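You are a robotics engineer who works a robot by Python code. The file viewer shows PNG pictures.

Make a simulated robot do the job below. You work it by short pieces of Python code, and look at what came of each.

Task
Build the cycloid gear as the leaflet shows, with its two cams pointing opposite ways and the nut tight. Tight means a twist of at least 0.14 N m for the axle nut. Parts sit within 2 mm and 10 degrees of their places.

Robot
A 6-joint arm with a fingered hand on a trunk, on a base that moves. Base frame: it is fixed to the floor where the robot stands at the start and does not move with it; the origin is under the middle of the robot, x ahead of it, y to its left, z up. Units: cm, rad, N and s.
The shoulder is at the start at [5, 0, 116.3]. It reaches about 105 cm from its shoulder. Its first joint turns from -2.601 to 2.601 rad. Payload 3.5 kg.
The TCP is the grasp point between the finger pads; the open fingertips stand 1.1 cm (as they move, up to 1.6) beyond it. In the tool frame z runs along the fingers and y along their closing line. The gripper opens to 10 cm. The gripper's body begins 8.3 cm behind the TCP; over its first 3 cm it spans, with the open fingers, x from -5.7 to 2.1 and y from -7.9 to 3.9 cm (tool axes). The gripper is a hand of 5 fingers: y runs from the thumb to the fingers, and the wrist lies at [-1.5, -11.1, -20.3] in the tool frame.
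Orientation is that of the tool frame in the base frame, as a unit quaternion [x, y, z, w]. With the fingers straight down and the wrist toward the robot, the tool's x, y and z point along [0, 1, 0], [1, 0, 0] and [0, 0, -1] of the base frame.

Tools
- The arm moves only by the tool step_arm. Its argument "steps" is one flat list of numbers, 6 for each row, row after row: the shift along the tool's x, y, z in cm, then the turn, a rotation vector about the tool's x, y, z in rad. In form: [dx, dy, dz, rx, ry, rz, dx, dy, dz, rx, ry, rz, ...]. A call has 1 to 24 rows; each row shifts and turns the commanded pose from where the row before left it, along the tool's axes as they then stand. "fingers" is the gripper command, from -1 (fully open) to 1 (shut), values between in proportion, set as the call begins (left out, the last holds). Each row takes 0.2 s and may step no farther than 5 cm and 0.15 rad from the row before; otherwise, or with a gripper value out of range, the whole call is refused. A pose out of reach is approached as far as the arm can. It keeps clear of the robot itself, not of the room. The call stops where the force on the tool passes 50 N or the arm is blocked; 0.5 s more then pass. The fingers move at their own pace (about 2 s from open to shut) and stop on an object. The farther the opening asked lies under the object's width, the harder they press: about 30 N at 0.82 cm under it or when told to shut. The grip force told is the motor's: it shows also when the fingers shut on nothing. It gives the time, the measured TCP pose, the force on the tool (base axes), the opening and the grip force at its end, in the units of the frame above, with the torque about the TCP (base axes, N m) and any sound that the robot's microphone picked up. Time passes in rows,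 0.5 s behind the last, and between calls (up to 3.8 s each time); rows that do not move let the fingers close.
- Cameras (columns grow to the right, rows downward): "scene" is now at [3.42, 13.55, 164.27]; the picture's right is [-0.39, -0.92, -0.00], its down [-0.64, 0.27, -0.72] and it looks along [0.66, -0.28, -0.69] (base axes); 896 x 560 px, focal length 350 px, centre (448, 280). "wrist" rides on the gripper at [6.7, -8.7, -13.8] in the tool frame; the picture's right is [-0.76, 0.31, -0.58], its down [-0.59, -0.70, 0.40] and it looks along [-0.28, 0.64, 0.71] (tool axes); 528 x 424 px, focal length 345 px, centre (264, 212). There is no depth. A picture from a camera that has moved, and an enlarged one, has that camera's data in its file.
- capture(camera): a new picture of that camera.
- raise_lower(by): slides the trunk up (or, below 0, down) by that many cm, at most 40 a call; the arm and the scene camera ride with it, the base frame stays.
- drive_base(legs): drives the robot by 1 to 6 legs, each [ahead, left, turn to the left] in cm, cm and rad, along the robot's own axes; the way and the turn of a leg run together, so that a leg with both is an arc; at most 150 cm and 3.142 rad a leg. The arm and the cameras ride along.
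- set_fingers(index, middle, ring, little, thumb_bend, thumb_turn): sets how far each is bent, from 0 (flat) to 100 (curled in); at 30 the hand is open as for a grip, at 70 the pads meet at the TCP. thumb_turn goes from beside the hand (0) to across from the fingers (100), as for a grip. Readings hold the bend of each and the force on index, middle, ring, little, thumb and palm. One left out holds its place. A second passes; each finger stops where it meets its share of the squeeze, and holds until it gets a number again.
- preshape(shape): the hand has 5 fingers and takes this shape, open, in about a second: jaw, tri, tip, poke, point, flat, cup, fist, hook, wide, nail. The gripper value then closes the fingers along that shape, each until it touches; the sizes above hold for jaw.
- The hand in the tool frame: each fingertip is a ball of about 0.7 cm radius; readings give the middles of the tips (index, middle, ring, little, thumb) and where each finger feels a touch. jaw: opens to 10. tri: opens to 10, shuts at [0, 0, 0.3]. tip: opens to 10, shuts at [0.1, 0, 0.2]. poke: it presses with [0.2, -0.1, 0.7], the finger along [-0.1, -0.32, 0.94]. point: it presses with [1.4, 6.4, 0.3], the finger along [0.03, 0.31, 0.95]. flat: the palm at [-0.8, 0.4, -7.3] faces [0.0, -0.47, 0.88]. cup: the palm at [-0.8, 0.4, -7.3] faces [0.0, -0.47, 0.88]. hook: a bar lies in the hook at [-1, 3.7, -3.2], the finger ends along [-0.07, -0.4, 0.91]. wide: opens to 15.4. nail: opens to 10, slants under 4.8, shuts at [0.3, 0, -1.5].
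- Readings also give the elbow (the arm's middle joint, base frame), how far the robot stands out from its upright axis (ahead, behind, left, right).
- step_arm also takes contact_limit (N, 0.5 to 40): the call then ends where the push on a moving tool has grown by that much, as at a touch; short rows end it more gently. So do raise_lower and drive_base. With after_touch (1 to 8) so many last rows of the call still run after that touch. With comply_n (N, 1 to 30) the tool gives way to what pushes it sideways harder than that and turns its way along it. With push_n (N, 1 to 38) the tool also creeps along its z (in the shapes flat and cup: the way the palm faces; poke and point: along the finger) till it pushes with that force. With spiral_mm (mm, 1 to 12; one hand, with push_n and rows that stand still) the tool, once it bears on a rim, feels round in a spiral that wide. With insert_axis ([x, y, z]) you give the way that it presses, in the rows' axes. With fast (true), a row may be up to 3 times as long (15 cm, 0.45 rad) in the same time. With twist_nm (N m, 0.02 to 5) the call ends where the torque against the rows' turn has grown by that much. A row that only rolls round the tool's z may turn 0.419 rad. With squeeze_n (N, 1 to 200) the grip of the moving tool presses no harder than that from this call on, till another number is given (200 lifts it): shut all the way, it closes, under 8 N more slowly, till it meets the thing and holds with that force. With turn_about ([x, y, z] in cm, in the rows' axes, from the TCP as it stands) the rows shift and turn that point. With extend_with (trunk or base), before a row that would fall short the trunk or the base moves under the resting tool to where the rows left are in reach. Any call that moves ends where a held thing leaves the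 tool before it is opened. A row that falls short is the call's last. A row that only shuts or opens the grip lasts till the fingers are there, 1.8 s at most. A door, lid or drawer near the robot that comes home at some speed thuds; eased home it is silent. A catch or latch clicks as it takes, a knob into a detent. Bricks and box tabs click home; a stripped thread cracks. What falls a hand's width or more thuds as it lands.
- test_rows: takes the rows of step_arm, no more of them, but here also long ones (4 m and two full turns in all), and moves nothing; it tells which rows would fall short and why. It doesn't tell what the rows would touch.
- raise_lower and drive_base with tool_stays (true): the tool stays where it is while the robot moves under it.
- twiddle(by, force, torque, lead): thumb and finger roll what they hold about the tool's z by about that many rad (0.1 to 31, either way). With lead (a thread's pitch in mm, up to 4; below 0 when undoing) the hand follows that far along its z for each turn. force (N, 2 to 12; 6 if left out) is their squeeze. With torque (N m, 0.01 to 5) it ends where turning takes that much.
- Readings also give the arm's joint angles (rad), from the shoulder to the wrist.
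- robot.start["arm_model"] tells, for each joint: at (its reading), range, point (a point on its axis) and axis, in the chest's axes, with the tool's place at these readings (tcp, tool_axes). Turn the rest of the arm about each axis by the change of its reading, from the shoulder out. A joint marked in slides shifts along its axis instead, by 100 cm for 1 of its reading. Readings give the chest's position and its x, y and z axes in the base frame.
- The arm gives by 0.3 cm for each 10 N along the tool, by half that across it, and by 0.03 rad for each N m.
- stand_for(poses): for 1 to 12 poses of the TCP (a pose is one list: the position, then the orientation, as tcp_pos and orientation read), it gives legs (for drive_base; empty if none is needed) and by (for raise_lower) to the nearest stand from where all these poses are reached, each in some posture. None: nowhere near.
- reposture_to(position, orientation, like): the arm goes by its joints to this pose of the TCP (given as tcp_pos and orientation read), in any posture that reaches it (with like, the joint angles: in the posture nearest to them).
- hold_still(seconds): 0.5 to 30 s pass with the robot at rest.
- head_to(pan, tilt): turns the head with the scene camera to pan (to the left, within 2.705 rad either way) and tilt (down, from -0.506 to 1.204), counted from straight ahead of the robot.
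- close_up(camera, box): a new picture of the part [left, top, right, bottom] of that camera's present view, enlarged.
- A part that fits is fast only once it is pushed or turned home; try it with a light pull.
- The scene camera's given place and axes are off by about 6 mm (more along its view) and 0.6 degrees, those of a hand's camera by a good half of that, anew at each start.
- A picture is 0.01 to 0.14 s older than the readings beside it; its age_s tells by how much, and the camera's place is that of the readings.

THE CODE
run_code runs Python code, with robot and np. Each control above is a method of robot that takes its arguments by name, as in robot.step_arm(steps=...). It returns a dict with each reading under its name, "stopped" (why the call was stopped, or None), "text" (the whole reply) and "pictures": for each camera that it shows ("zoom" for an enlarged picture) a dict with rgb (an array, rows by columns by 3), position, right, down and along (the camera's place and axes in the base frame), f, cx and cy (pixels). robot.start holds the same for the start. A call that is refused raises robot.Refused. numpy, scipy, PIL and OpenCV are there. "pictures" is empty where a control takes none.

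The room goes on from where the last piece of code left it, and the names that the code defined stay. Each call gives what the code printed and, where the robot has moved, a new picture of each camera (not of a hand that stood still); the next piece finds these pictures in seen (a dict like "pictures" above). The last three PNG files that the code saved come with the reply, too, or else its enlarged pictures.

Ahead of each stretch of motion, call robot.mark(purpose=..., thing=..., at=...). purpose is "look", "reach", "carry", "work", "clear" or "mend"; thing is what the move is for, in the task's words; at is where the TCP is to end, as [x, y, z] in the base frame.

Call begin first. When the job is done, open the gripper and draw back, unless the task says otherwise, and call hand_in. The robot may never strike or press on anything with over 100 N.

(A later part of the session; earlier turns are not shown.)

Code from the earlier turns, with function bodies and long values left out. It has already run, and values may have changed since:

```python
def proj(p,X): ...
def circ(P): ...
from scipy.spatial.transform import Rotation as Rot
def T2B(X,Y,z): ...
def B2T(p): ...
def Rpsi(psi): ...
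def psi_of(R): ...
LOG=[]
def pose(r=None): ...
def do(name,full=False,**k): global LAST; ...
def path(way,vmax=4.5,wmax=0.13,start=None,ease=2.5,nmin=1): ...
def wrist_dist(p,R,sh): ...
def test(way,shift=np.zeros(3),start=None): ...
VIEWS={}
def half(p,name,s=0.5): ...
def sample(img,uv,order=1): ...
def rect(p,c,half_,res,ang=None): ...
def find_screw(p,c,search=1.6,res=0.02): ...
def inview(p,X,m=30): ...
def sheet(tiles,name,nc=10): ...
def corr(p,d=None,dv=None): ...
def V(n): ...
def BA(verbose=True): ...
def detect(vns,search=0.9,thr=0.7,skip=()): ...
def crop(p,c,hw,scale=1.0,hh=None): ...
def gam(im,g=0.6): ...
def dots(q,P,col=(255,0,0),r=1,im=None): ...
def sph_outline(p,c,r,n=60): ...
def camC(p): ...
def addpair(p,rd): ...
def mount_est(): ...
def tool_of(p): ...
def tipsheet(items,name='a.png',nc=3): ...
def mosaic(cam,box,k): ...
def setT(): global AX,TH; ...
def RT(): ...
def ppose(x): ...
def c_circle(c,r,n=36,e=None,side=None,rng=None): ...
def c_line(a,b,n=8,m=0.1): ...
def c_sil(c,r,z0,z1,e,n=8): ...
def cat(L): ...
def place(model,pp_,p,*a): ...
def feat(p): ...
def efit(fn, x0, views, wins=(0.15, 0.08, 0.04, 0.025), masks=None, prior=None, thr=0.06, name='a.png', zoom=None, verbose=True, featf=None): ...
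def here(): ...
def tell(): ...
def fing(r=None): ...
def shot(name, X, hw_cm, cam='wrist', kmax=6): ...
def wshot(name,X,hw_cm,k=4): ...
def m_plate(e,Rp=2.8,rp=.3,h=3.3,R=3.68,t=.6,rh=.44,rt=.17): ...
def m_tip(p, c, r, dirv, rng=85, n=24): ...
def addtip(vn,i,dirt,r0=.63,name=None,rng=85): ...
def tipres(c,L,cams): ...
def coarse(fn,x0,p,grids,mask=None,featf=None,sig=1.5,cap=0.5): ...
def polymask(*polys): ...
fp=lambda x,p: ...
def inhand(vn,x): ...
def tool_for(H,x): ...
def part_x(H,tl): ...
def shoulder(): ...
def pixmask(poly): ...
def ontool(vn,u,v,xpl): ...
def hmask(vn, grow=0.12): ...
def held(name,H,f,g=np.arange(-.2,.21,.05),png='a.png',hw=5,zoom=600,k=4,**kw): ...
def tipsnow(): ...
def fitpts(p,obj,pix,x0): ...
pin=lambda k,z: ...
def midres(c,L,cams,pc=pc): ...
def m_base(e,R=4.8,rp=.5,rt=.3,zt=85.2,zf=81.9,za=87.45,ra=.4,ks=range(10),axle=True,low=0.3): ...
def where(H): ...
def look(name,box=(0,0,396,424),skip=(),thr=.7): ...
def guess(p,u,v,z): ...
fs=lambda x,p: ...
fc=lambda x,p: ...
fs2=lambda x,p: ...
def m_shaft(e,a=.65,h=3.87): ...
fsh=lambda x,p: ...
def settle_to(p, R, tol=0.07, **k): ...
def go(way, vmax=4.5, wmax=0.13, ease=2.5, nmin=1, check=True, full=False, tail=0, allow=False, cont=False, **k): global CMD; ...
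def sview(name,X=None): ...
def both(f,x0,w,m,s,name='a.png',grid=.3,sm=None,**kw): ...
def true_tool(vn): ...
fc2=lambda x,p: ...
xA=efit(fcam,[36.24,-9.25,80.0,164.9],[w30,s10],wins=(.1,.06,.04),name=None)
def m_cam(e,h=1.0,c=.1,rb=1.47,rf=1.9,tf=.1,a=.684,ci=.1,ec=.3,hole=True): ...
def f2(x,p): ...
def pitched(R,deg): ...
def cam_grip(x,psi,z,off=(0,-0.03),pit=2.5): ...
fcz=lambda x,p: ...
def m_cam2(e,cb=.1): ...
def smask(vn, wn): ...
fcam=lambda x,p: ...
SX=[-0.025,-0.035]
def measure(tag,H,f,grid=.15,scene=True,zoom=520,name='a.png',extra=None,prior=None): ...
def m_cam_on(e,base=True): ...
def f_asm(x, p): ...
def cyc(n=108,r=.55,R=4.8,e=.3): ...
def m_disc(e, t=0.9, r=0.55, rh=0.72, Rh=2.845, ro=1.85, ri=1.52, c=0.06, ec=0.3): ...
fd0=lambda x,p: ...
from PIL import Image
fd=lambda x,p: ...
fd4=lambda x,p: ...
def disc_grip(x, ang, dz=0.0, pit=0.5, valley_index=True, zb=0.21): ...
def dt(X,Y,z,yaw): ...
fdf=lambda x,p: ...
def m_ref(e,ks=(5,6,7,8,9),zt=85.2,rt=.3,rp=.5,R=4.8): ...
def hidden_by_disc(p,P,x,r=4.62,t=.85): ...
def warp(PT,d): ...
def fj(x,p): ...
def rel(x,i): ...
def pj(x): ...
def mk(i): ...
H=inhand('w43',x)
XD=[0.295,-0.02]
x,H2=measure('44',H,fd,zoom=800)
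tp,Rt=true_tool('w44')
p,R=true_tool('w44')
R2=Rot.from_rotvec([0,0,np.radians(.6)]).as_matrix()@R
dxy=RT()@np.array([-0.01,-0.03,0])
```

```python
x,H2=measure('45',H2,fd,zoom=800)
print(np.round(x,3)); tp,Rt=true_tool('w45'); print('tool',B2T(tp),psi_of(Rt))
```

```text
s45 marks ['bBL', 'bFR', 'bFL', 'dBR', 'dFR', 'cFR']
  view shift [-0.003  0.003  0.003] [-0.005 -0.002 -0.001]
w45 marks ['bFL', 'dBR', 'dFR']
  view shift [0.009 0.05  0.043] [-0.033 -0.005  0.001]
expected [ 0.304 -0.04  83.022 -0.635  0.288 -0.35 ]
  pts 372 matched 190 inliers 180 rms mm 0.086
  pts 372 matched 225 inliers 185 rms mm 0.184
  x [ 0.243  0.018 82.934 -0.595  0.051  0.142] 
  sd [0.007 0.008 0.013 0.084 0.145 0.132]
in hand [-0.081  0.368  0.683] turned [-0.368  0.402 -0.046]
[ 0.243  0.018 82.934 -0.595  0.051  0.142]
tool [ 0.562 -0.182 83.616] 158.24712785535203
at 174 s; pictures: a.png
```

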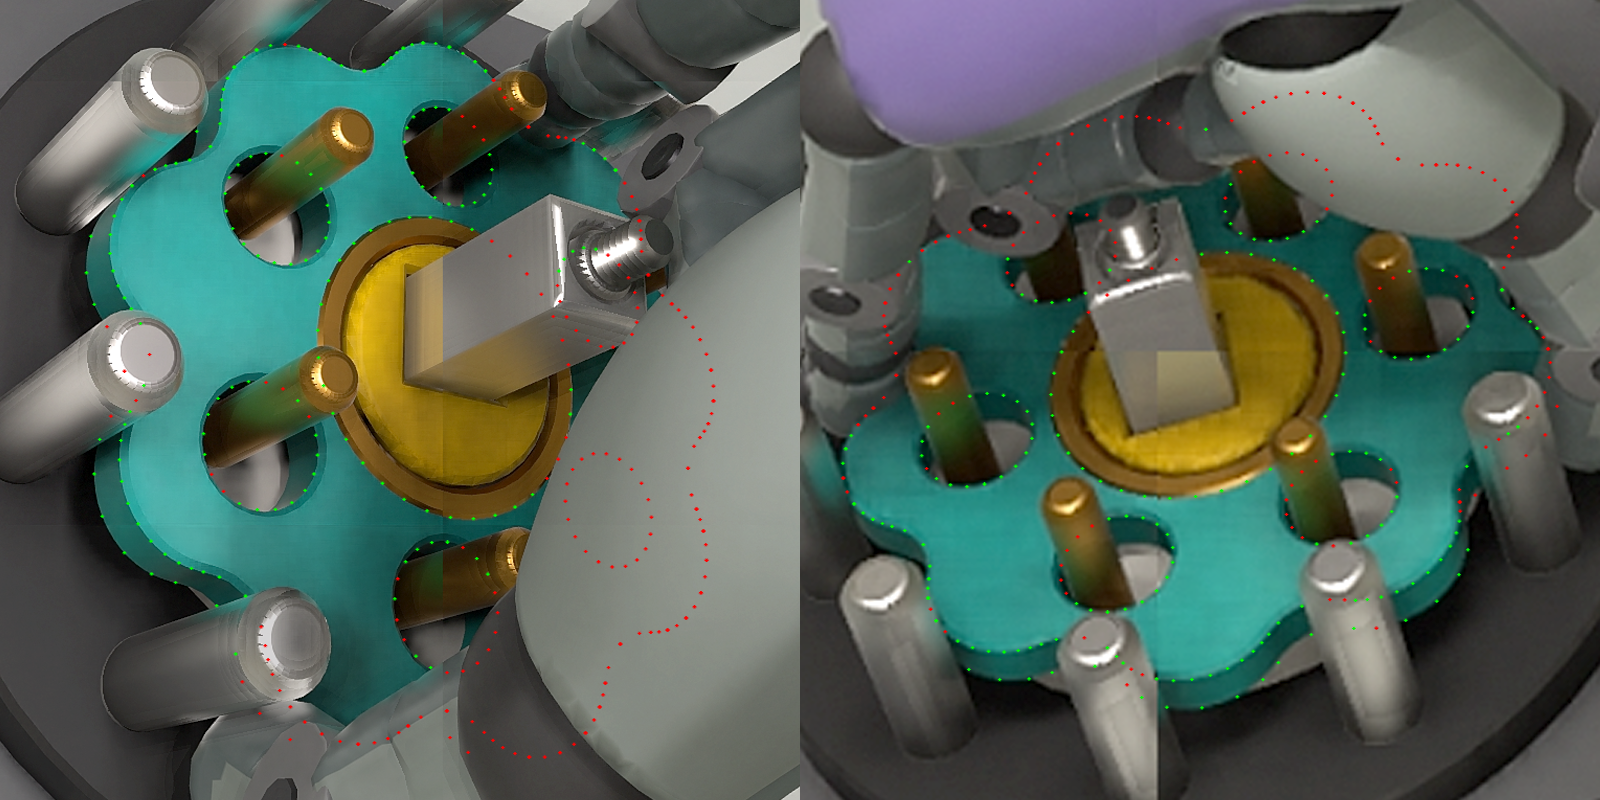

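```python
print(xA)
PSI2=209.5
pgA,RgA=cam_grip(xA,PSI2-15.2,82.9,pit=0.7)
p,R=here()
way=[(p+[0,0,2.5],R),(p+[0,0,5.4],R),(T2B(7,-1.8,90.5),Rpsi(166)),(T2B(28,-7.3,88.0),Rpsi(188)),(pgA+[0,0,1.5],RgA),(pgA,RgA)]
rows,ps_=path(way,3.5,.13,(p,R),3,1); print(len(rows)//6,robot.test_rows(steps=rows)['text'][:300])
for q,Rq in ps_: print(np.round(B2T(q),2),round(psi_of(Rq),1),round(wrist_dist(q,Rq,shoulder()),1))
robot.mark(purpose='clear',thing='lower cycloid disc',at=[float(v) for v in p+[0,0,5.5]])
r=do('step_arm',steps=[0.]*6,fingers=-0.82); fing()
if max(r['finger forces'])<4:
    r=go([(p+[0,0,5.5],R)],vmax=1.3,ease=2); fing()
```

```text
[ 36.243  -9.244  79.996 165.246]
15 every row is in reach
fingertips at the last pose, as now bent (base frame): [[52.4, -43.6, 82.5], [53.1, -49.9, 87.7], [54.6, -50.3, 88.4], [55.5, -50.1, 89.1], [52.3, -53.1, 82.5]]
[ 0.53 -0.23 84.82] 158.3 56.6
[ 0.53 -0.23 87.13] 158.3 56.1
[ 1.75 -0.52 89.83] 159.7 55.5
[ 5.06 -1.32 90.4 ] 163.7 55.0
[ 8.42 -2.16 90.49] 167.6 54.8
[11.78 -3.03 90.34] 171.4 54.8
[15.12 -3.92 90.06] 175.1 55.0
[18.44 -4.81 89.67] 178.6 55.4
[21.76 -5.69 89.17] 182.1 56.0
[25.06 -6.56 88.59] 185.3 56.7
[28.36 -7.39 87.92] 188.3 57.6
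[31.64 -8.17 87.13] 191.0 58.6
[34.78 -8.91 85.87] 193.4 59.7
[35.92 -9.18 84.06] 194.3 60.3
[35.92 -9.18 82.9 ] 194.3 60.6
t 175.7 stop: None tcp [ 69.96 -16.45  83.63] T [ 0.604 -0.249 83.63 ] psi 158.18 z-axis [-0.011  0.016 -1.   ] F [0.5, 0.0, 0.7] M [-0.02, 0.01, 0.01] open 8.89 grip 0.1
bend [33.0, 100.0, 100.0, 100.0, 35.0, 99.0] ff [0.5, 0.2, 0.0, 0.0, 0.0, 0.0] tips [[0.0, 5.24, 0.13], [-0.82, -1.51, -4.99], [-2.23, -1.86, -5.51], [-3.16, -1.75, -6.19], [-0.07, -5.13, 0.33]]
   mean force : [0.17, -0.29, 0.64]
   touch : [[-0.67, 5.2, 0.06], None, None, None, None]
   joints allow a turn about the tool's z of : [3.665, -1.745]
t 177.4 stop: None tcp [ 69.89 -16.43  89.08] T [ 0.602 -0.322 89.08 ] psi 158.18 z-axis [-0.011  0.016 -1.   ] F [0.2, 0.2, -0.7] M [0.0, 0.01, -0.02] open 9.54 grip 0.1
bend [35.0, 91.0, 94.0, 96.0, 34.0, 98.0] ff [0.1, 0.0, 0.0, 0.0, 0.1, 0.0] tips [[-0.03, 5.09, 0.0], [-0.83, -1.2, -3.36], [-2.23, -1.7, -4.06], [-3.33, -1.56, -5.01], [-0.11, -5.32, 0.38]]
   joints allow a turn about the tool's z of : [3.316, -1.571]
at 177 s; pictures: scene, wrist
```

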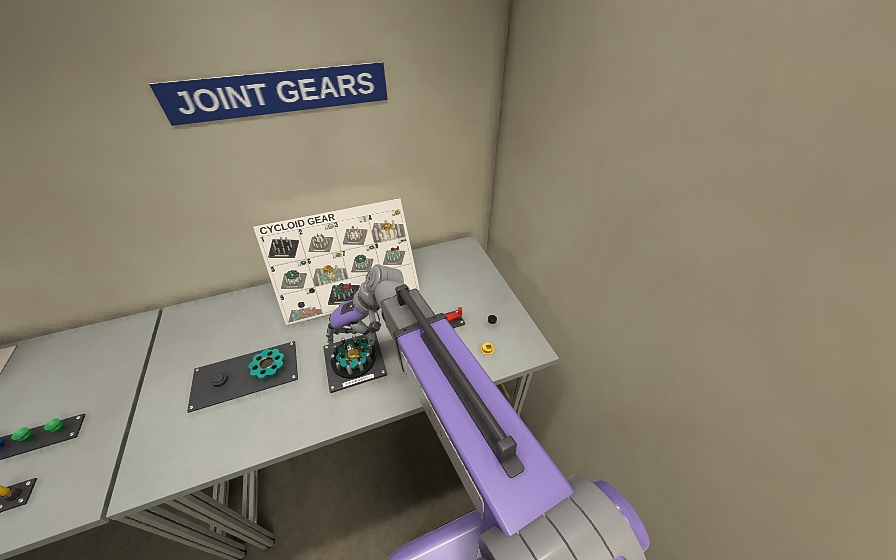

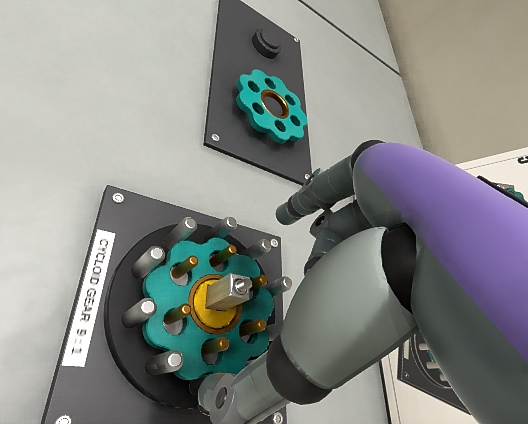

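```python
s=sview('s46'); w,m=look('w46'); s=V('s46')
xd1=efit(fd,[.29,-.02,82.92,-.6,0,0],[w,s],wins=(.08,.06,.04,.03),masks=[m,m],zoom=700,name='a.png')
xs=efit(fsh,[SX[0],SX[1],82.77,0,0,0],[w,s],wins=(.08,.06,.04,.03),masks=[lambda p,P,uv:m(p,P,uv)&(P[:,2]>84)]*2,zoom=600,name='b.png',prior=lambda x:np.r_[(x[2]-82.78)/.03,x[4]/.3,x[5]/.3])
```

```text
s46 marks ['bBL', 'bFR', 'bFL', 'dBR', 'dFR', 'cFR']
  view shift [-0.001  0.003  0.001] [-0.005 -0.    -0.001]
w46 marks ['bBL', 'bFL', 'dFR']
  view shift [-0.062  0.048  0.013] [-0.034 -0.03   0.001]
  pts 372 matched 316 inliers 299 rms mm 0.090
  pts 372 matched 320 inliers 281 rms mm 0.158
  x [ 0.272  0.022 82.932 -0.4    0.086  0.068] 
  sd [0.003 0.006 0.01  0.056 0.082 0.102]
  pts 96 matched 56 inliers 55 rms mm 0.044
  pts 96 matched 45 inliers 40 rms mm 0.145
  x [-0.04  -0.005 82.756 -0.551  0.048  0.109] 
  sd [0.018 0.031 0.026 0.349 0.508 0.312]
at 177 s; pictures: a.png, b.png
```

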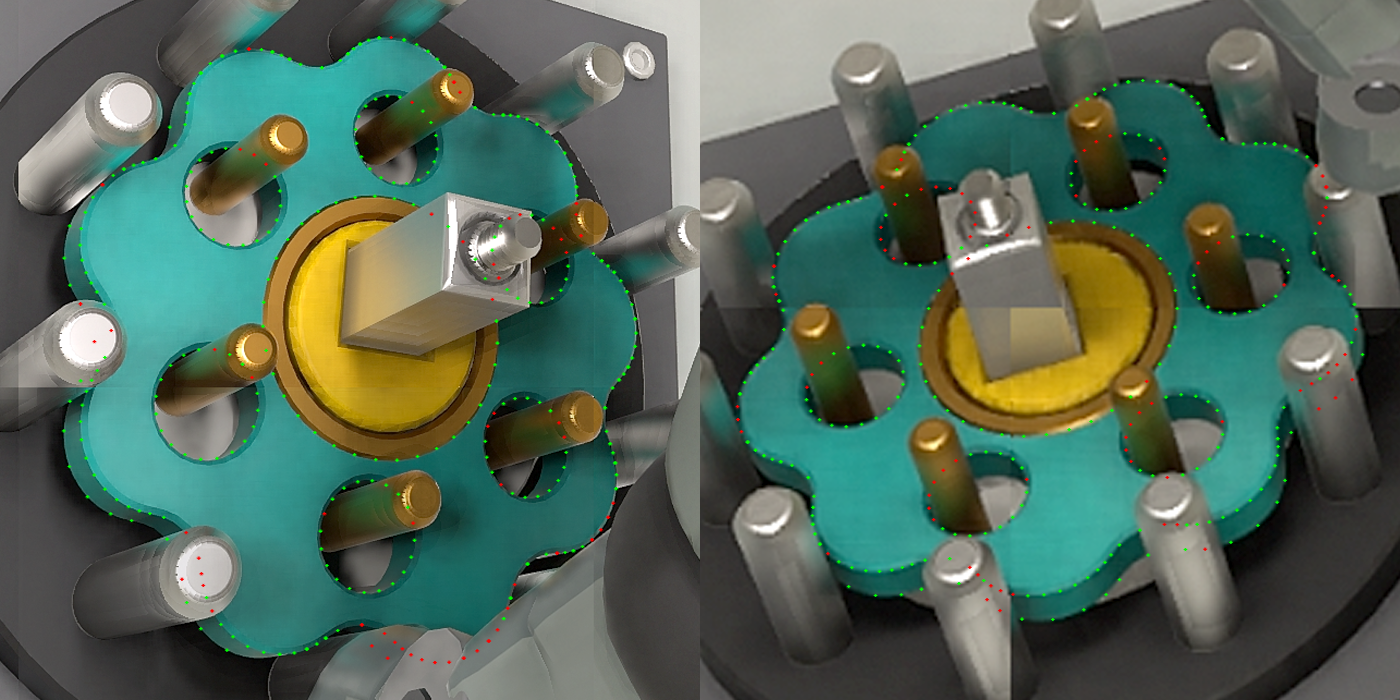

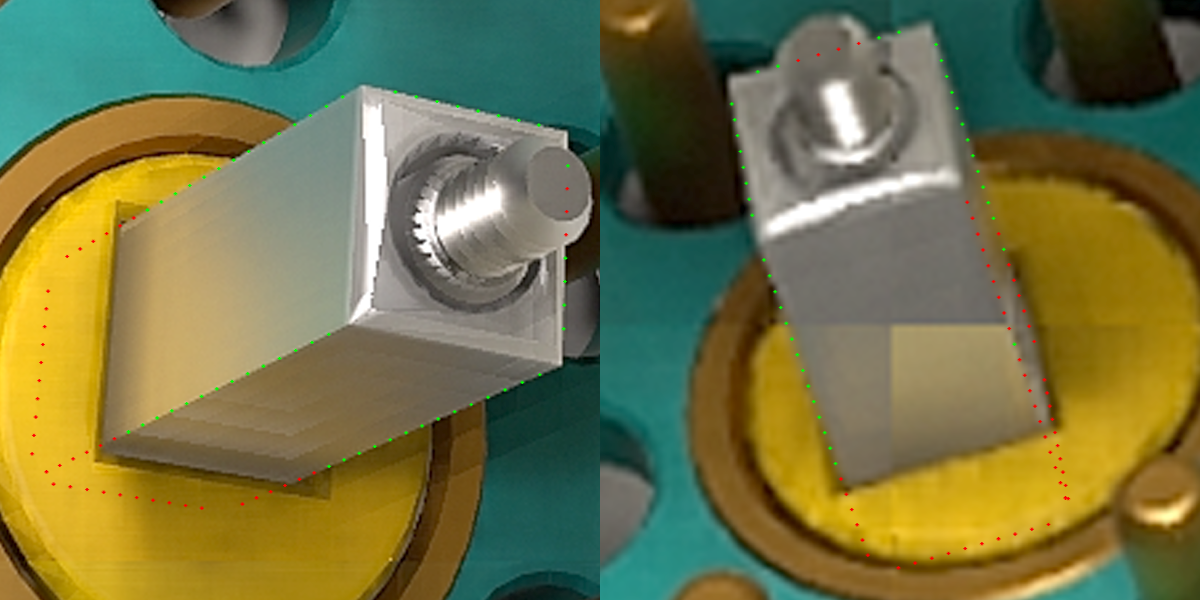

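```python
SX=[-0.035,-0.015]
pgA,RgA=cam_grip(xA,PSI2-14.3,82.9,pit=0.7)
robot.mark(purpose='reach',thing='second cam',at=[float(v) for v in cam_grip(xA,PSI2-14.3,81.15,pit=0.7)[0]])
way=[(T2B(7,-1.8,90.3),Rpsi(166)),(T2B(28,-7.3,88.0),Rpsi(189)),(pgA+[0,0,1.5],RgA),(pgA,RgA)]
r=go(way,vmax=3.8,ease=3,fingers=0.05); fing()
```

```text
t 180.5 stop: None tcp [ 52.18 -48.59  82.8 ] T [36.223 -9.229 82.8  ] psi 194.92 z-axis [ 0.004 -0.006 -1.   ] F [-0.6, 0.4, -0.1] M [-0.04, -0.03, -0.02] open 4.76 grip 0.0
bend [50.0, 91.0, 93.0, 96.0, 51.0, 100.0] ff [0.1, 0.0, 0.1, 0.0, 0.1, 0.0] tips [[0.01, 2.96, 0.42], [-0.76, -1.06, -3.28], [-2.28, -1.61, -4.03], [-3.27, -1.69, -4.85], [-0.01, -3.27, 0.25]]
   joints allow a turn about the tool's z of : [1.222, -0.698]
at 181 s; pictures: scene, wrist
```

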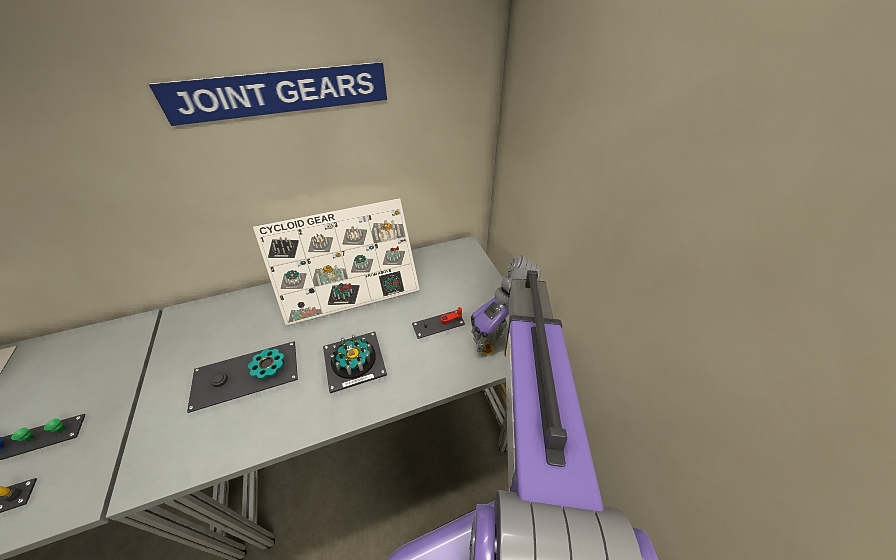

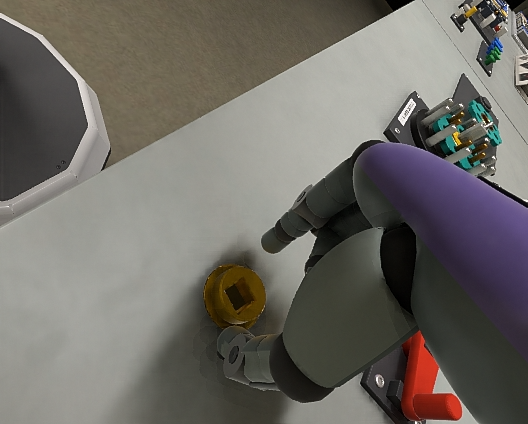

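```python
w,m=look('w47')
gg=np.arange(-.3,.31,.05)
f4=lambda x,p:fcam([x[0],x[1],80.0,x[2],0,0],p)
x=efit(f4,coarse(f4,[xA[0],xA[1],xA[3]],w,[(0,gg),(1,gg)],m),[w],wins=(.1,.07,.05,.03),masks=[m],name='a.png',zoom=700)
tp,Rt=true_tool('w47'); print('tool',B2T(tp),psi_of(Rt),np.degrees(RT().T@Rt[:,2])[:2]); tell()
print('wanted hover',B2T(pgA),psi_of(RgA),np.degrees(RT().T@RgA[:,2])[:2])
```

```text
w47 marks []
  pts 176 matched 171 inliers 161 rms mm 0.110
  x [ 36.328  -9.278 164.713] 
  sd [0.005 0.005 0.788]
tool [36.018 -9.225 82.725] 195.1268332748407 [0.418 0.258]
tool T [36.018 -9.225 82.725] psi 195.13 z-axis(T) deg [0.418 0.258]
wanted hover [35.92  -9.177 82.9  ] 195.2 [0.675 0.184]
at 181 s; pictures: a.png
```

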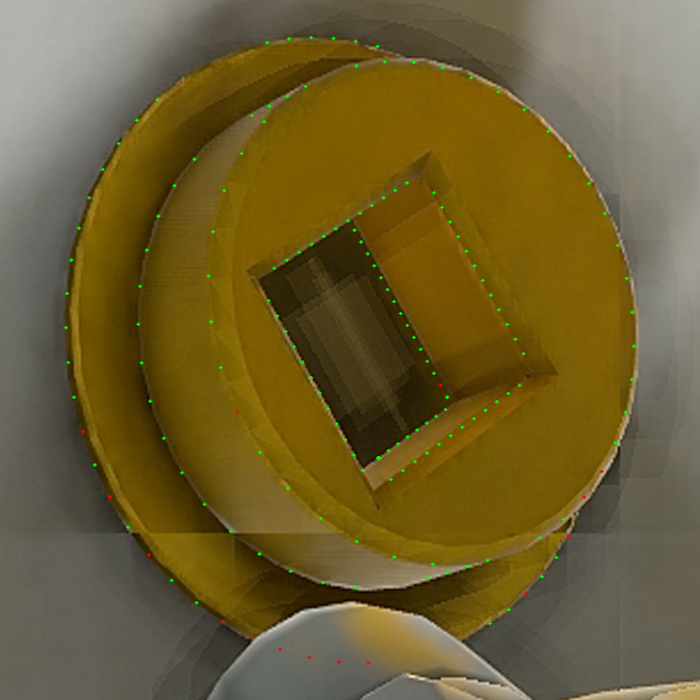

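```python
for i in range(58,64):
    n,k,r=LOG[i]; p,R=pose(r); st=np.array(k['steps']).reshape(-1,6)
    print(i,{a:b for a,b in k.items() if a!='steps'},'rows',len(st),'sum',np.round(st.sum(0),3),'T',np.round(B2T(p),2),'psi %.1f'%psi_of(R),'stop',r['stopped'],'F',r['wrist_force'],'ff',r['finger forces'],r.get('touch'))
for v in('w30','w31','w32','w33','w34'):
    tp,Rt=true_tool(v); print(v,B2T(tp),VIEWS[v]['read']['time_s'])
```

```text
58 {'fingers': 0.05} rows 11 sum [-22.261  13.7     7.621   0.005  -0.002   0.259] T [34.02 20.88 83.01] psi 147.2 stop None F [-0.1, -1.0, 1.1] ff [0.0, 0.0, 0.0, 0.1, 0.0, 0.0] None
59 {'contact_limit': 2.5, 'fingers': 0.15} rows 8 sum [0.016 0.04  2.16  0.048 0.003 0.004] T [34.18 20.73 81.14] psi 146.7 stop stopped in row 8: the force on the tool changed by as much as was asked; the commanded pose now lies on the row's line, as far along as the tool got F [-0.5, 0.2, 0.6] ff [1.1, 0.0, 0.0, 0.0, 0.0, 0.1] [[0.21, 3.42, 1.12], None, None, None, None]
60 {} rows 1 sum [-0.088  0.041  0.018 -0.031 -0.    -0.011] T [34.32 20.83 81.21] psi 147.2 stop None F [0.4, -0.4, -0.2] ff [0.0, 0.1, 0.0, 0.0, 0.0, 0.0] None
61 {'fingers': 1, 'squeeze_n': 5, 'push_n': 3} rows 4 sum [0 0 0 0 0 0] T [34.13 20.91 81.21] psi 147.2 stop None F [-0.5, -1.6, 2.8] ff [5.7, 0.1, 0.1, 0.0, 8.4, 0.1] [[-0.05, 1.25, 0.4], None, None, None, [0.2, -1.92, 0.67]]
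62 {'squeeze_n': 14, 'push_n': 4} rows 3 sum [0 0 0 0 0 0] T [34.17 20.86 81.19] psi 147.2 stop None F [0.4, -0.4, 3.3] ff [13.4, 0.0, 0.0, 0.2, 16.2, 0.0] [[0.04, 1.29, 0.4], None, None, None, [0.1, -1.83, 0.39]]
63 {} rows 2 sum [ 0.  0. -1.  0.  0.  0.] T [34.04 20.94 81.98] psi 147.2 stop None F [-0.9, -1.0, 0.3] ff [13.7, 0.0, 0.0, 0.1, 13.6, 0.0] [[0.07, 1.32, 0.39], None, None, None, [0.12, -1.63, 0.27]]
w30 [36.32  -5.243 90.511] 129.1
w31 [33.963 21.035 82.961] 132.5
w32 [34.07  20.754 81.157] 134.8
w33 [33.921 20.87  81.057] 138.9
w34 [34.019 20.866 82.018] 139.8
at 181 s; pictures: none, as the robot has not moved
```

```python
xA2=np.array([36.328,-9.278,80.0,164.8,0,0])
CMD=true_tool('w47')
pg,Rg=cam_grip(xA2,195.0,80.95,pit=0.7); print(B2T(pg))
r=go([(pg+[0,0,.9],Rg),(pg,Rg)],vmax=.3,cont=True,contact_limit=2.5,fingers=0.15,allow=True); fing()
```

```text
[36.006 -9.208 80.95 ]
t 182.4 stop: None tcp [ 52.33 -48.41  81.08] T [36.011 -9.13  81.08 ] psi 194.92 z-axis [ 0.    -0.016 -1.   ] F [0.5, 0.4, 2.2] M [0.01, 0.02, -0.01] open 4.13 grip 0.0
bend [52.0, 91.0, 93.0, 96.0, 52.0, 100.0] ff [0.9, 0.1, 0.1, 0.1, 1.2, 0.0] tips [[-0.05, 2.8, 0.38], [-0.8, -1.15, -3.29], [-2.39, -1.6, -4.12], [-3.25, -1.46, -4.97], [0.04, -2.84, 0.16]]
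   touch : [[0.25, 3.29, 1.05], None, None, None, [0.34, -3.13, 1.16]]
   joints allow a turn about the tool's z of : [1.222, -0.698]
at 182 s; pictures: scene, wrist
```

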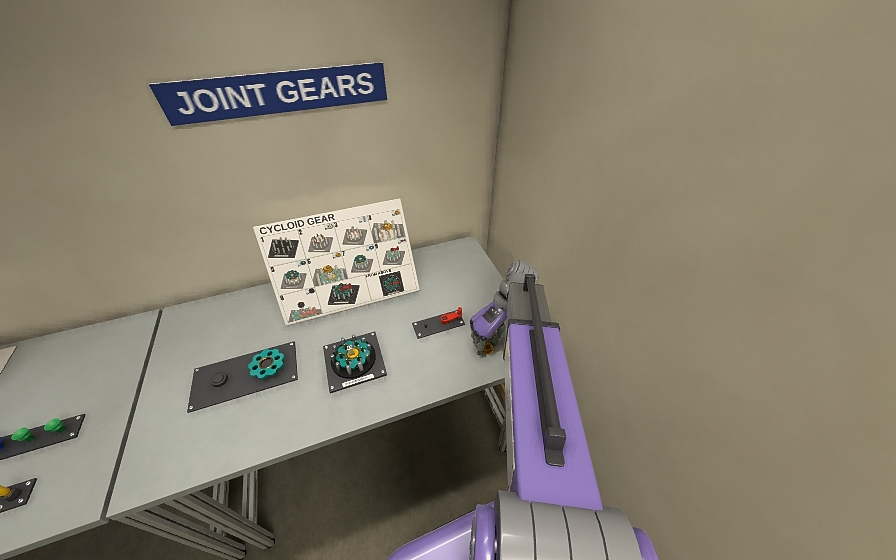

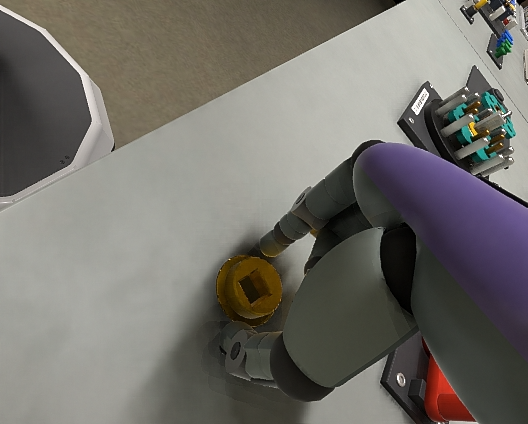

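```python
w=wshot('w48',T2B(36.1,-9.2,80.7),3.5); m=hmask('w48')
x=efit(f4,coarse(f4,[xA2[0],xA2[1],xA2[3]],w,[(0,gg),(1,gg)],m),[w],wins=(.1,.07,.05,.03),masks=[m],name='a.png',zoom=700)
H=inhand('w48',[x[0],x[1],80,x[2],0,0]); print('body centre in hand',H[0]+H[1]@[.3,0,.8], 'normal',H[1][:,2]); tell()
```

```text
pts 176 matched 165 inliers 154 rms mm 0.110
  x [ 36.247  -9.347 165.43 ] 
  sd [0.004 0.005 0.78 ]
body centre in hand [ 0.136 -0.105  0.219] normal [ 0.002 -0.015 -1.   ]
tool T [35.817 -9.167 81.017] psi 195.04 z-axis(T) deg [0.848 0.089]
at 182 s; pictures: a.png
```

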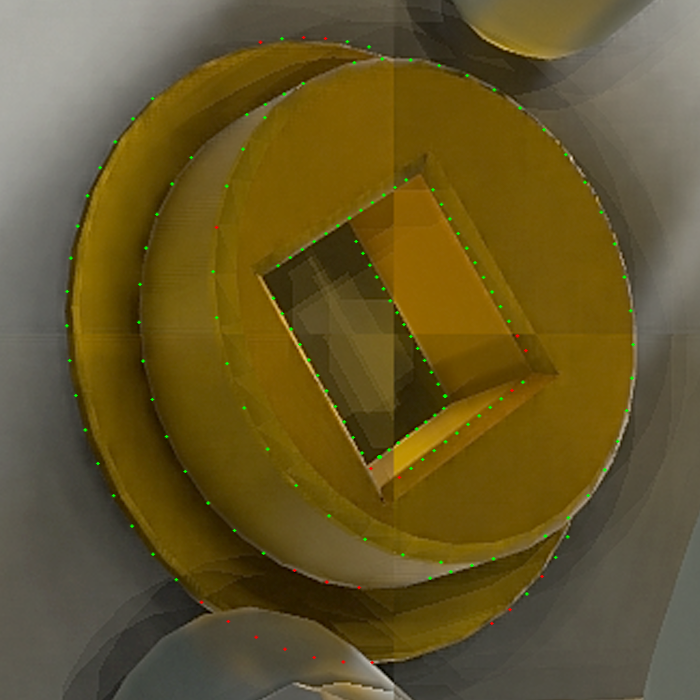

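```python
x=efit(fcam,[x[0],x[1],80,x[2],0,0],[w],wins=(.07,.05,.03),masks=[m],name='a.png',zoom=500,prior=lambda x:np.r_[x[4]/.1,x[5]/.1])
H=inhand('w48',x); c=H[0]+H[1]@[.3,0,.8]; print('body centre in hand',c)
if abs(c[0])<.16:
    r=do('step_arm',steps=[0.]*6*4,fingers=1,squeeze_n=5,push_n=3); fing()
    r=do('step_arm',steps=[0.]*6*3,squeeze_n=14,push_n=4); fing()
    robot.mark(purpose='carry',thing='second cam',at=[float(v) for v in T2B(-0.33,0,85.05)])
    r=do('step_arm',steps=[0,0,-.5,0,0,0]*2); fing()
```

```text
pts 176 matched 163 inliers 157 rms mm 0.096
  x [ 36.195  -9.326  79.925 165.437   0.019   0.775] 
  sd [0.029 0.013 0.042 0.733 0.194 0.499]
body centre in hand [ 0.106 -0.069  0.289]
t 184.4 stop: None tcp [ 52.34 -48.37  81.12] T [35.97 -9.13 81.12] psi 195.03 z-axis [-0.002 -0.018 -1.   ] F [0.5, -0.2, 1.7] M [-0.07, 0.01, 0.01] open 2.38 grip 4.8
bend [62.0, 99.0, 99.0, 100.0, 57.0, 100.0] ff [4.7, 0.0, 0.0, 0.0, 7.0, 0.0] tips [[0.13, 1.6, 0.3], [-0.81, -1.61, -4.44], [-2.3, -1.94, -5.09], [-3.05, -1.83, -5.86], [0.02, -2.41, 0.26]]
   mean force : [-0.02, -0.38, 2.81]
   touch : [[-0.01, 1.14, 0.27], None, None, None, [0.17, -2.13, 0.57]]
   joints allow a turn about the tool's z of : [1.222, -0.698]
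t 185.3 stop: None tcp [ 52.35 -48.42  81.09] T [36.016 -9.108 81.09 ] psi 195.03 z-axis [-0.002 -0.018 -1.   ] F [1.3, -2.0, 3.2] M [-0.12, 0.02, -0.04] open 2.76 grip 13.8
bend [64.0, 100.0, 100.0, 100.0, 57.0, 100.0] ff [13.6, 0.0, 0.0, 0.0, 17.8, 0.0] tips [[0.11, 1.52, 0.26], [-0.82, -1.44, -4.8], [-2.32, -1.94, -5.58], [-3.26, -1.7, -6.29], [-0.01, -2.36, 0.34]]
   mean force : [-0.07, -0.93, 3.64]
   touch : [[0.01, 1.12, 0.38], None, None, None, [0.13, -1.99, 0.53]]
   joints allow a turn about the tool's z of : [1.222, -0.698]
t 186.2 stop: None tcp [ 52.12 -48.41  81.98] T [36.065 -9.333 81.98 ] psi 195.03 z-axis [-0.002 -0.016 -1.   ] F [-0.4, 0.7, 0.0] M [-0.01, 0.0, 0.02] open 2.75 grip 14.2
bend [64.0, 100.0, 100.0, 100.0, 57.0, 100.0] ff [13.9, 0.0, 0.0, 0.0, 13.9, 0.0] tips [[0.11, 1.52, 0.26], [-0.84, -1.53, -4.96], [-2.32, -1.94, -5.58], [-3.26, -1.7, -6.29], [-0.01, -2.36, 0.34]]
   touch : [[0.0, 1.09, 0.24], None, None, None, [-0.05, -1.8, 0.37]]
   joints allow a turn about the tool's z of : [1.222, -0.698]
at 186 s; pictures: scene, wrist, a.png
```

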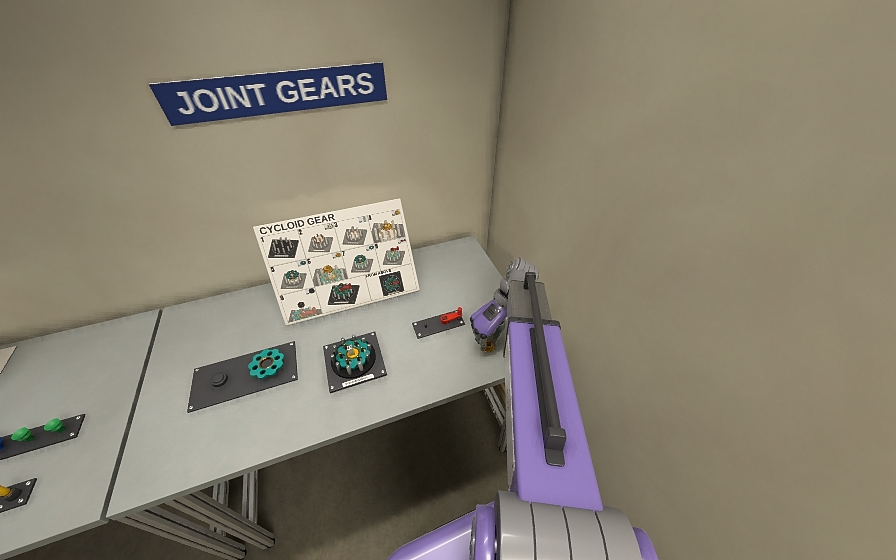

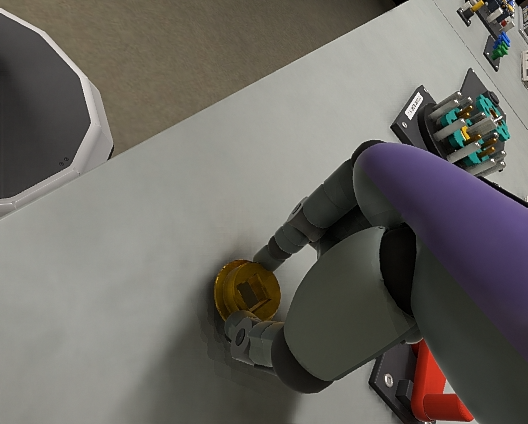

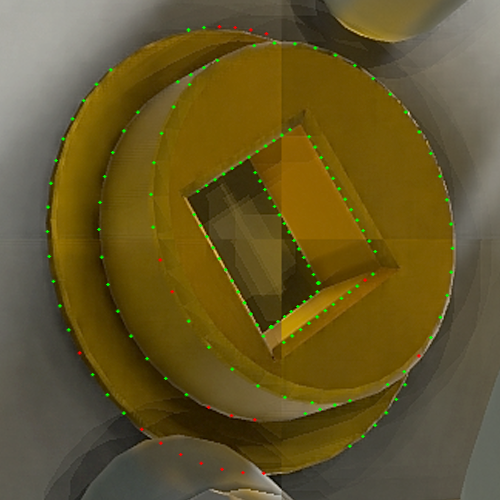

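```python
H=(H[0]+[-.05,-.28,0],H[1])
x,H=held('w49',H,fcam,hw=3.5,zoom=700); print('body centre',H[0]+H[1]@[.3,0,.8],'normal',H[1][:,2])
```

```text
pts 176 matched 134 inliers 132 rms mm 0.076
  x [ 36.386  -9.091  80.889 164.787   0.395   1.45 ] 
  sd [0.028 0.015 0.043 0.577 0.443 0.333]
in hand [ 0.204 -0.573  1.14 ] turn vs before deg [-0.608 -0.524  0.772]
body centre [ 0.065 -0.344  0.328] normal [ 0.016 -0.038 -0.999]
at 186 s; pictures: a.png
```

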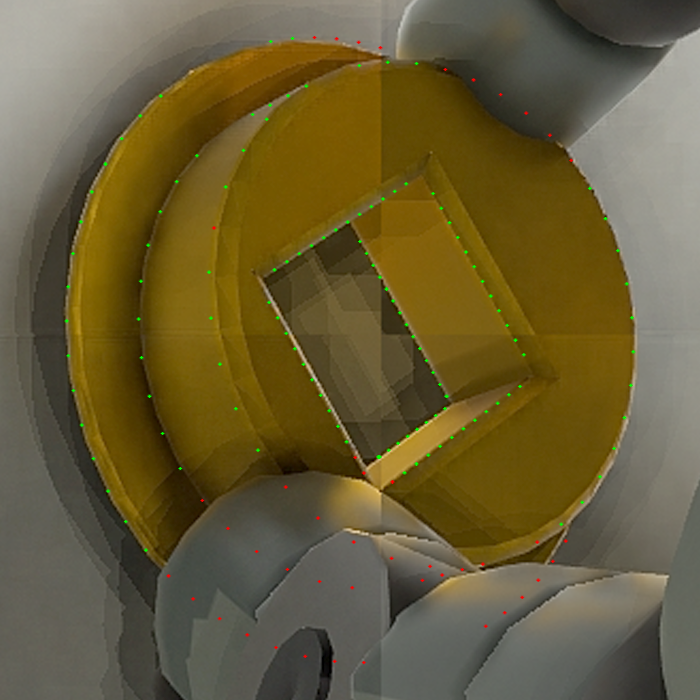

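```python
YC=179.5
way=[dt(33,-8.3,84.5,166),dt(16,-4,89.2,173),dt(1.3,-.3,88.9,179),dt(SX[0],SX[1],88.2,YC),dt(SX[0],SX[1],87.15,YC)]
rows,ps_=path(way,3.2,.1,here(),3,1)
for p,R in ps_: print(np.round(part_x(H,(p,R)),2),round(psi_of(R),1))
r=go(way,vmax=3.2,wmax=.1,ease=3); fing()
```

```text
[ 35.76  -8.95  81.72 165.     0.29   1.07] 195.4
[ 34.44  -8.64  83.33 165.47   0.09   0.34] 195.9
[ 31.89  -8.03  85.08 166.42  -0.    -0.01] 196.8
[ 29.08  -7.33  86.35 167.54  -0.01  -0.01] 197.9
[ 26.19  -6.6   87.41 168.73  -0.    -0.01] 199.1
[ 23.23  -5.84  88.25 169.98  -0.    -0.01] 200.4
[ 20.21  -5.07  88.86 171.25  -0.    -0.  ] 201.6
[ 17.16  -4.29  89.17 172.52  -0.    -0.  ] 202.9
[ 14.09  -3.51  89.2  173.79  -0.     0.  ] 204.2
[ 11.02  -2.72  89.18 175.06   0.     0.  ] 205.5
[  7.95  -1.92  89.13 176.33   0.     0.  ] 206.7
[  4.88  -1.15  89.06 177.59   0.     0.  ] 208.0
[  1.79  -0.41  88.93 178.81   0.     0.  ] 209.2
[ -0.03  -0.02  88.21 179.5   -0.    -0.  ] 209.9
[ -0.03  -0.01  87.15 179.5    0.    -0.  ] 209.9
t 189.6 stop: None tcp [ 70.3  -15.34  88.35] T [-0.552 -0.205 88.35 ] psi 209.88 z-axis [-0.004 -0.043 -0.999] F [-0.3, 0.4, -0.3] M [-0.04, 0.01, -0.03] open 2.75 grip 13.9
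bend [64.0, 100.0, 100.0, 100.0, 57.0, 100.0] ff [13.8, 0.0, 0.1, 0.0, 13.9, 0.1] tips [[0.11, 1.52, 0.26], [-0.84, -1.53, -4.96], [-2.32, -1.94, -5.58], [-3.26, -1.7, -6.29], [-0.01, -2.36, 0.34]]
   touch : [[-0.04, 1.15, 0.25], None, None, None, [-0.04, -1.83, 0.31]]
   joints allow a turn about the tool's z of : [4.189, -0.698]
at 190 s; pictures: scene, wrist
```

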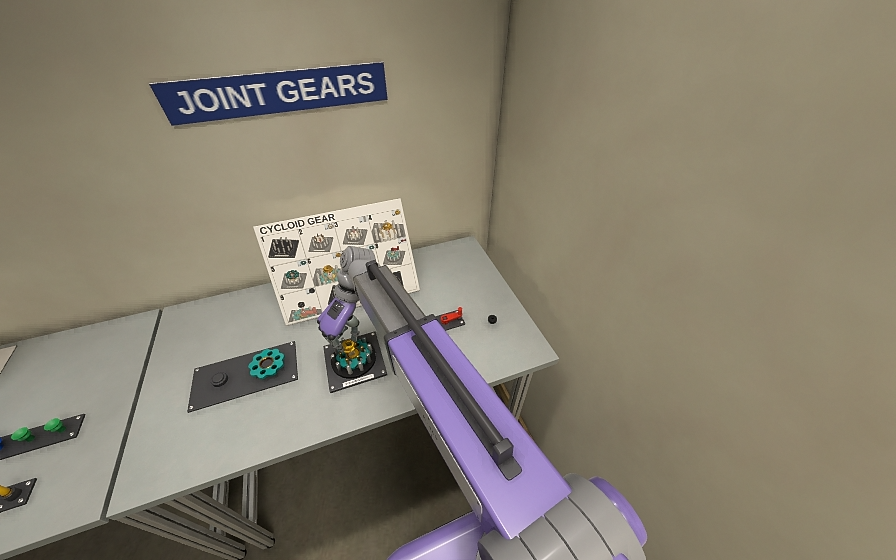

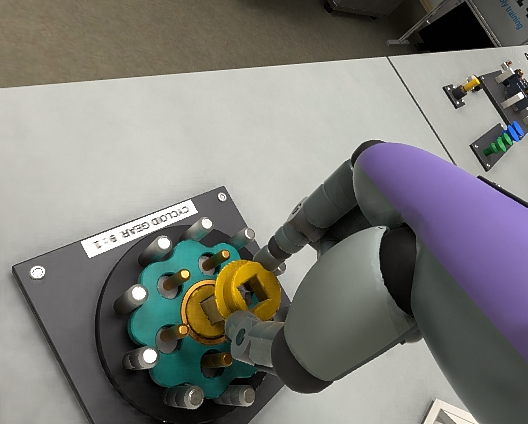

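```python
x,H2=measure('50',H,fcam,zoom=700)
print(np.round(x,3)); tp,Rt=true_tool('w50'); print('tool',B2T(tp),psi_of(Rt))
w,s=V('w50'),V('s50'); m=hmask('w50')
xs=efit(fsh,[SX[0],SX[1],82.77,-.5,0,0],[w,s],wins=(.08,.06,.04,.03),masks=[lambda p,P,uv:m(p,P,uv)&(P[:,2]>84)&(P[:,2]<85.6)]*2,zoom=600,name='b.png',prior=lambda x:np.r_[(x[2]-82.77)/.02,x[4]/.2,x[5]/.2])
```

```text
s50 marks ['bBL', 'bBR', 'bFR', 'bFL', 'dBR', 'dFR', 'cFR']
  view shift [0.001 0.001 0.002] [-0.002  0.002 -0.003]
w50 marks ['bFR', 'bFL']
  view shift [-0.096  0.065 -0.032] [-0.031 -0.027  0.002]
expected [ -0.015  -0.028  87.055 179.595   0.088  -0.324]
  pts 176 matched 135 inliers 126 rms mm 0.093
  pts 176 matched 140 inliers 135 rms mm 0.171
  x [  0.056  -0.044  87.161 179.618   0.632  -1.545] 
  sd [0.007 0.006 0.011 0.494 0.397 0.323]
in hand [ 0.254 -0.631  1.037] turned [ 1.33   0.139 -0.007]
[  0.056  -0.044  87.161 179.618   0.632  -1.545]
tool [-0.665 -0.146 88.165] 209.9879862216415
  pts 96 matched 22 inliers 20 rms mm 0.097
  pts 96 matched 25 inliers 22 rms mm 0.139
  x [-0.023 -0.069 82.77  -2.048 -0.862  0.015] 
  sd [0.017 0.04  0.04  0.636 1.092 0.383]
at 190 s; pictures: a.png, b.png
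```

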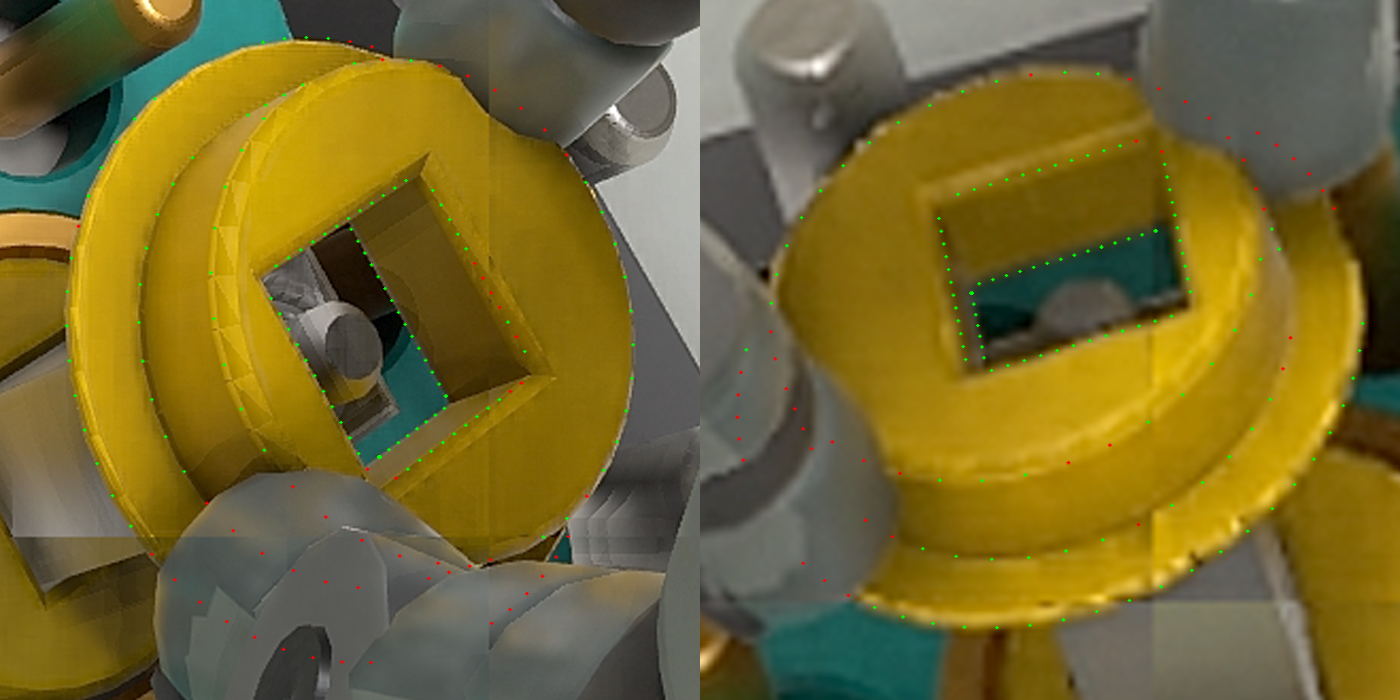

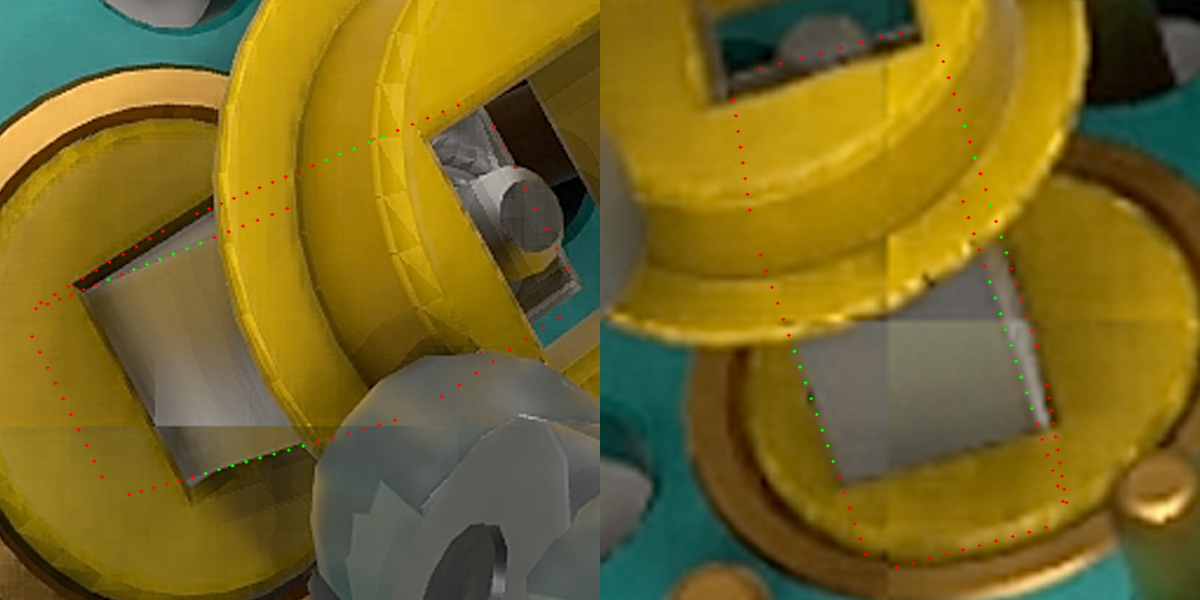

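```python
ftip=lambda x,p:place(lambda e:c_circle([0,0,0],.185,24),(T2B(*x[:3]),RT()),p)
for nm in('w46','w37','w50'):
    v=V(nm); xt=efit(lambda x,p:ftip([x[0],x[1],87.47],p),[0,0],[v],wins=(.08,.05,.03),name='a.png' if nm=='w50' else None,zoom=400)
tl=[]
for v in (w,s):
    q=crop(v,proj(v,T2B(0,0,87.5)),1.3*v['f']/np.linalg.norm(v['position']-T2B(0,0,87.5)),1); k_=600/q['rgb'].shape[0]
    q=crop(v,proj(v,T2B(0,0,87.5)),1.3*v['f']/np.linalg.norm(v['position']-T2B(0,0,87.5)),k_+1e-3); q['rgb']=gam(q['rgb'],.7)
    dots(q,ftip([0,0,87.47],v)[0],(255,0,255),1.5); dots(q,fcam(x,v)[0],(0,255,0),1.3); dots(q,fsh([SX[0],SX[1],82.77,-.5,0,0],v)[0],(0,200,255),1.3); tl.append(q['rgb'][:590,:590])
Image.fromarray(np.hstack(tl)).save('b.png')
```

```text
pts 24 matched 23 inliers 22 rms mm 0.123
  x [-0.037  0.071] 
  sd [0.014 0.015]
  pts 24 matched 24 inliers 20 rms mm 0.118
  x [-0.024  0.073] 
  sd [0.011 0.017]
  pts 24 matched 24 inliers 22 rms mm 0.110
  x [-0.075 -0.019] 
  sd [0.013 0.018]
at 190 s; pictures: a.png, b.png
```

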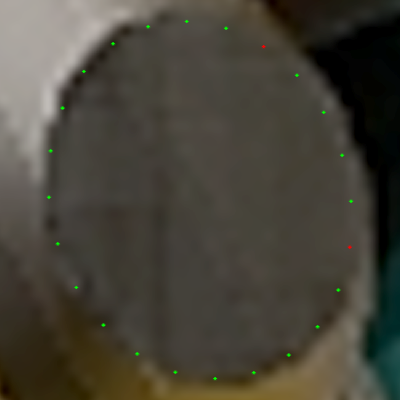

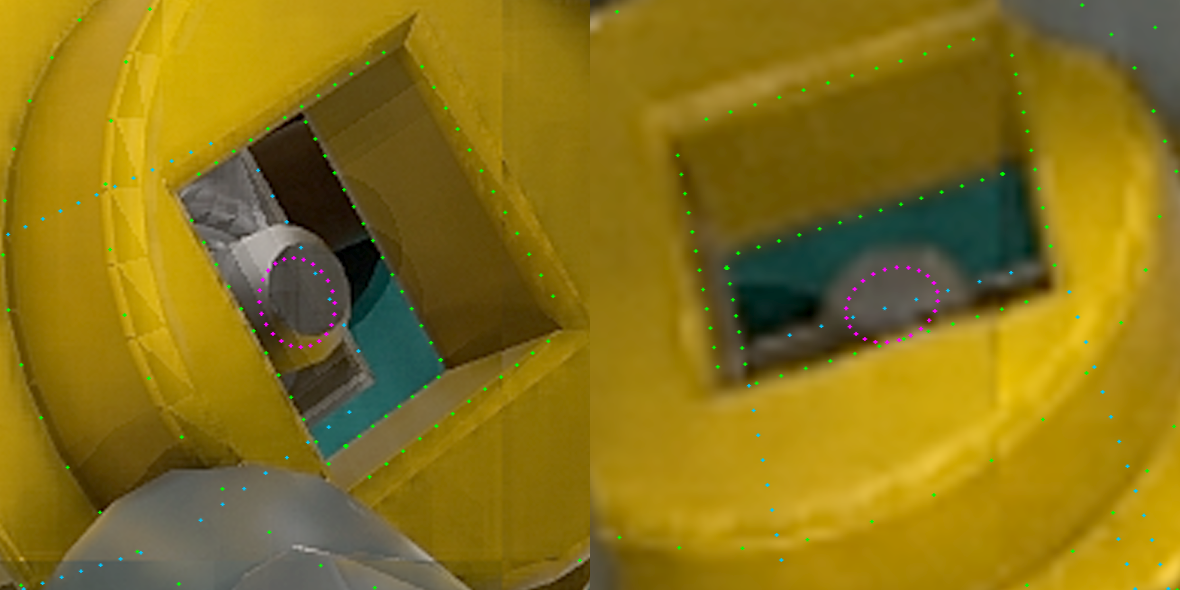

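```python
x=np.array([0.05,-0.035,87.15,179.6,0.5,-1.25]); H=inhand('w50',x); CMD=true_tool('w50')
r=go([dt(SX[0],SX[1],86.9,179.4),dt(SX[0],SX[1],86.6,179.4),dt(SX[0],SX[1],85.7,179.4)],vmax=.18,cont=True,contact_limit=2.5,allow=True); fing()
```

```text
t 191.9 stop: None tcp [ 70.24 -15.33  86.89] T [-0.535 -0.236 86.89 ] psi 209.87 z-axis [-0.005 -0.025 -1.   ] F [0.3, -0.2, 0.1] M [-0.01, 0.01, 0.04] open 2.67 grip 14.4
bend [64.0, 100.0, 100.0, 100.0, 58.0, 100.0] ff [13.9, 0.0, 0.0, 0.0, 14.1, 0.0] tips [[0.11, 1.52, 0.26], [-0.84, -1.53, -4.96], [-2.32, -1.94, -5.58], [-3.26, -1.7, -6.29], [-0.01, -2.36, 0.34]]
   touch : [[-0.04, 1.17, 0.29], None, None, None, [0.05, -1.75, 0.23]]
   joints allow a turn about the tool's z of : [4.189, -0.698]
at 192 s; pictures: scene, wrist
```

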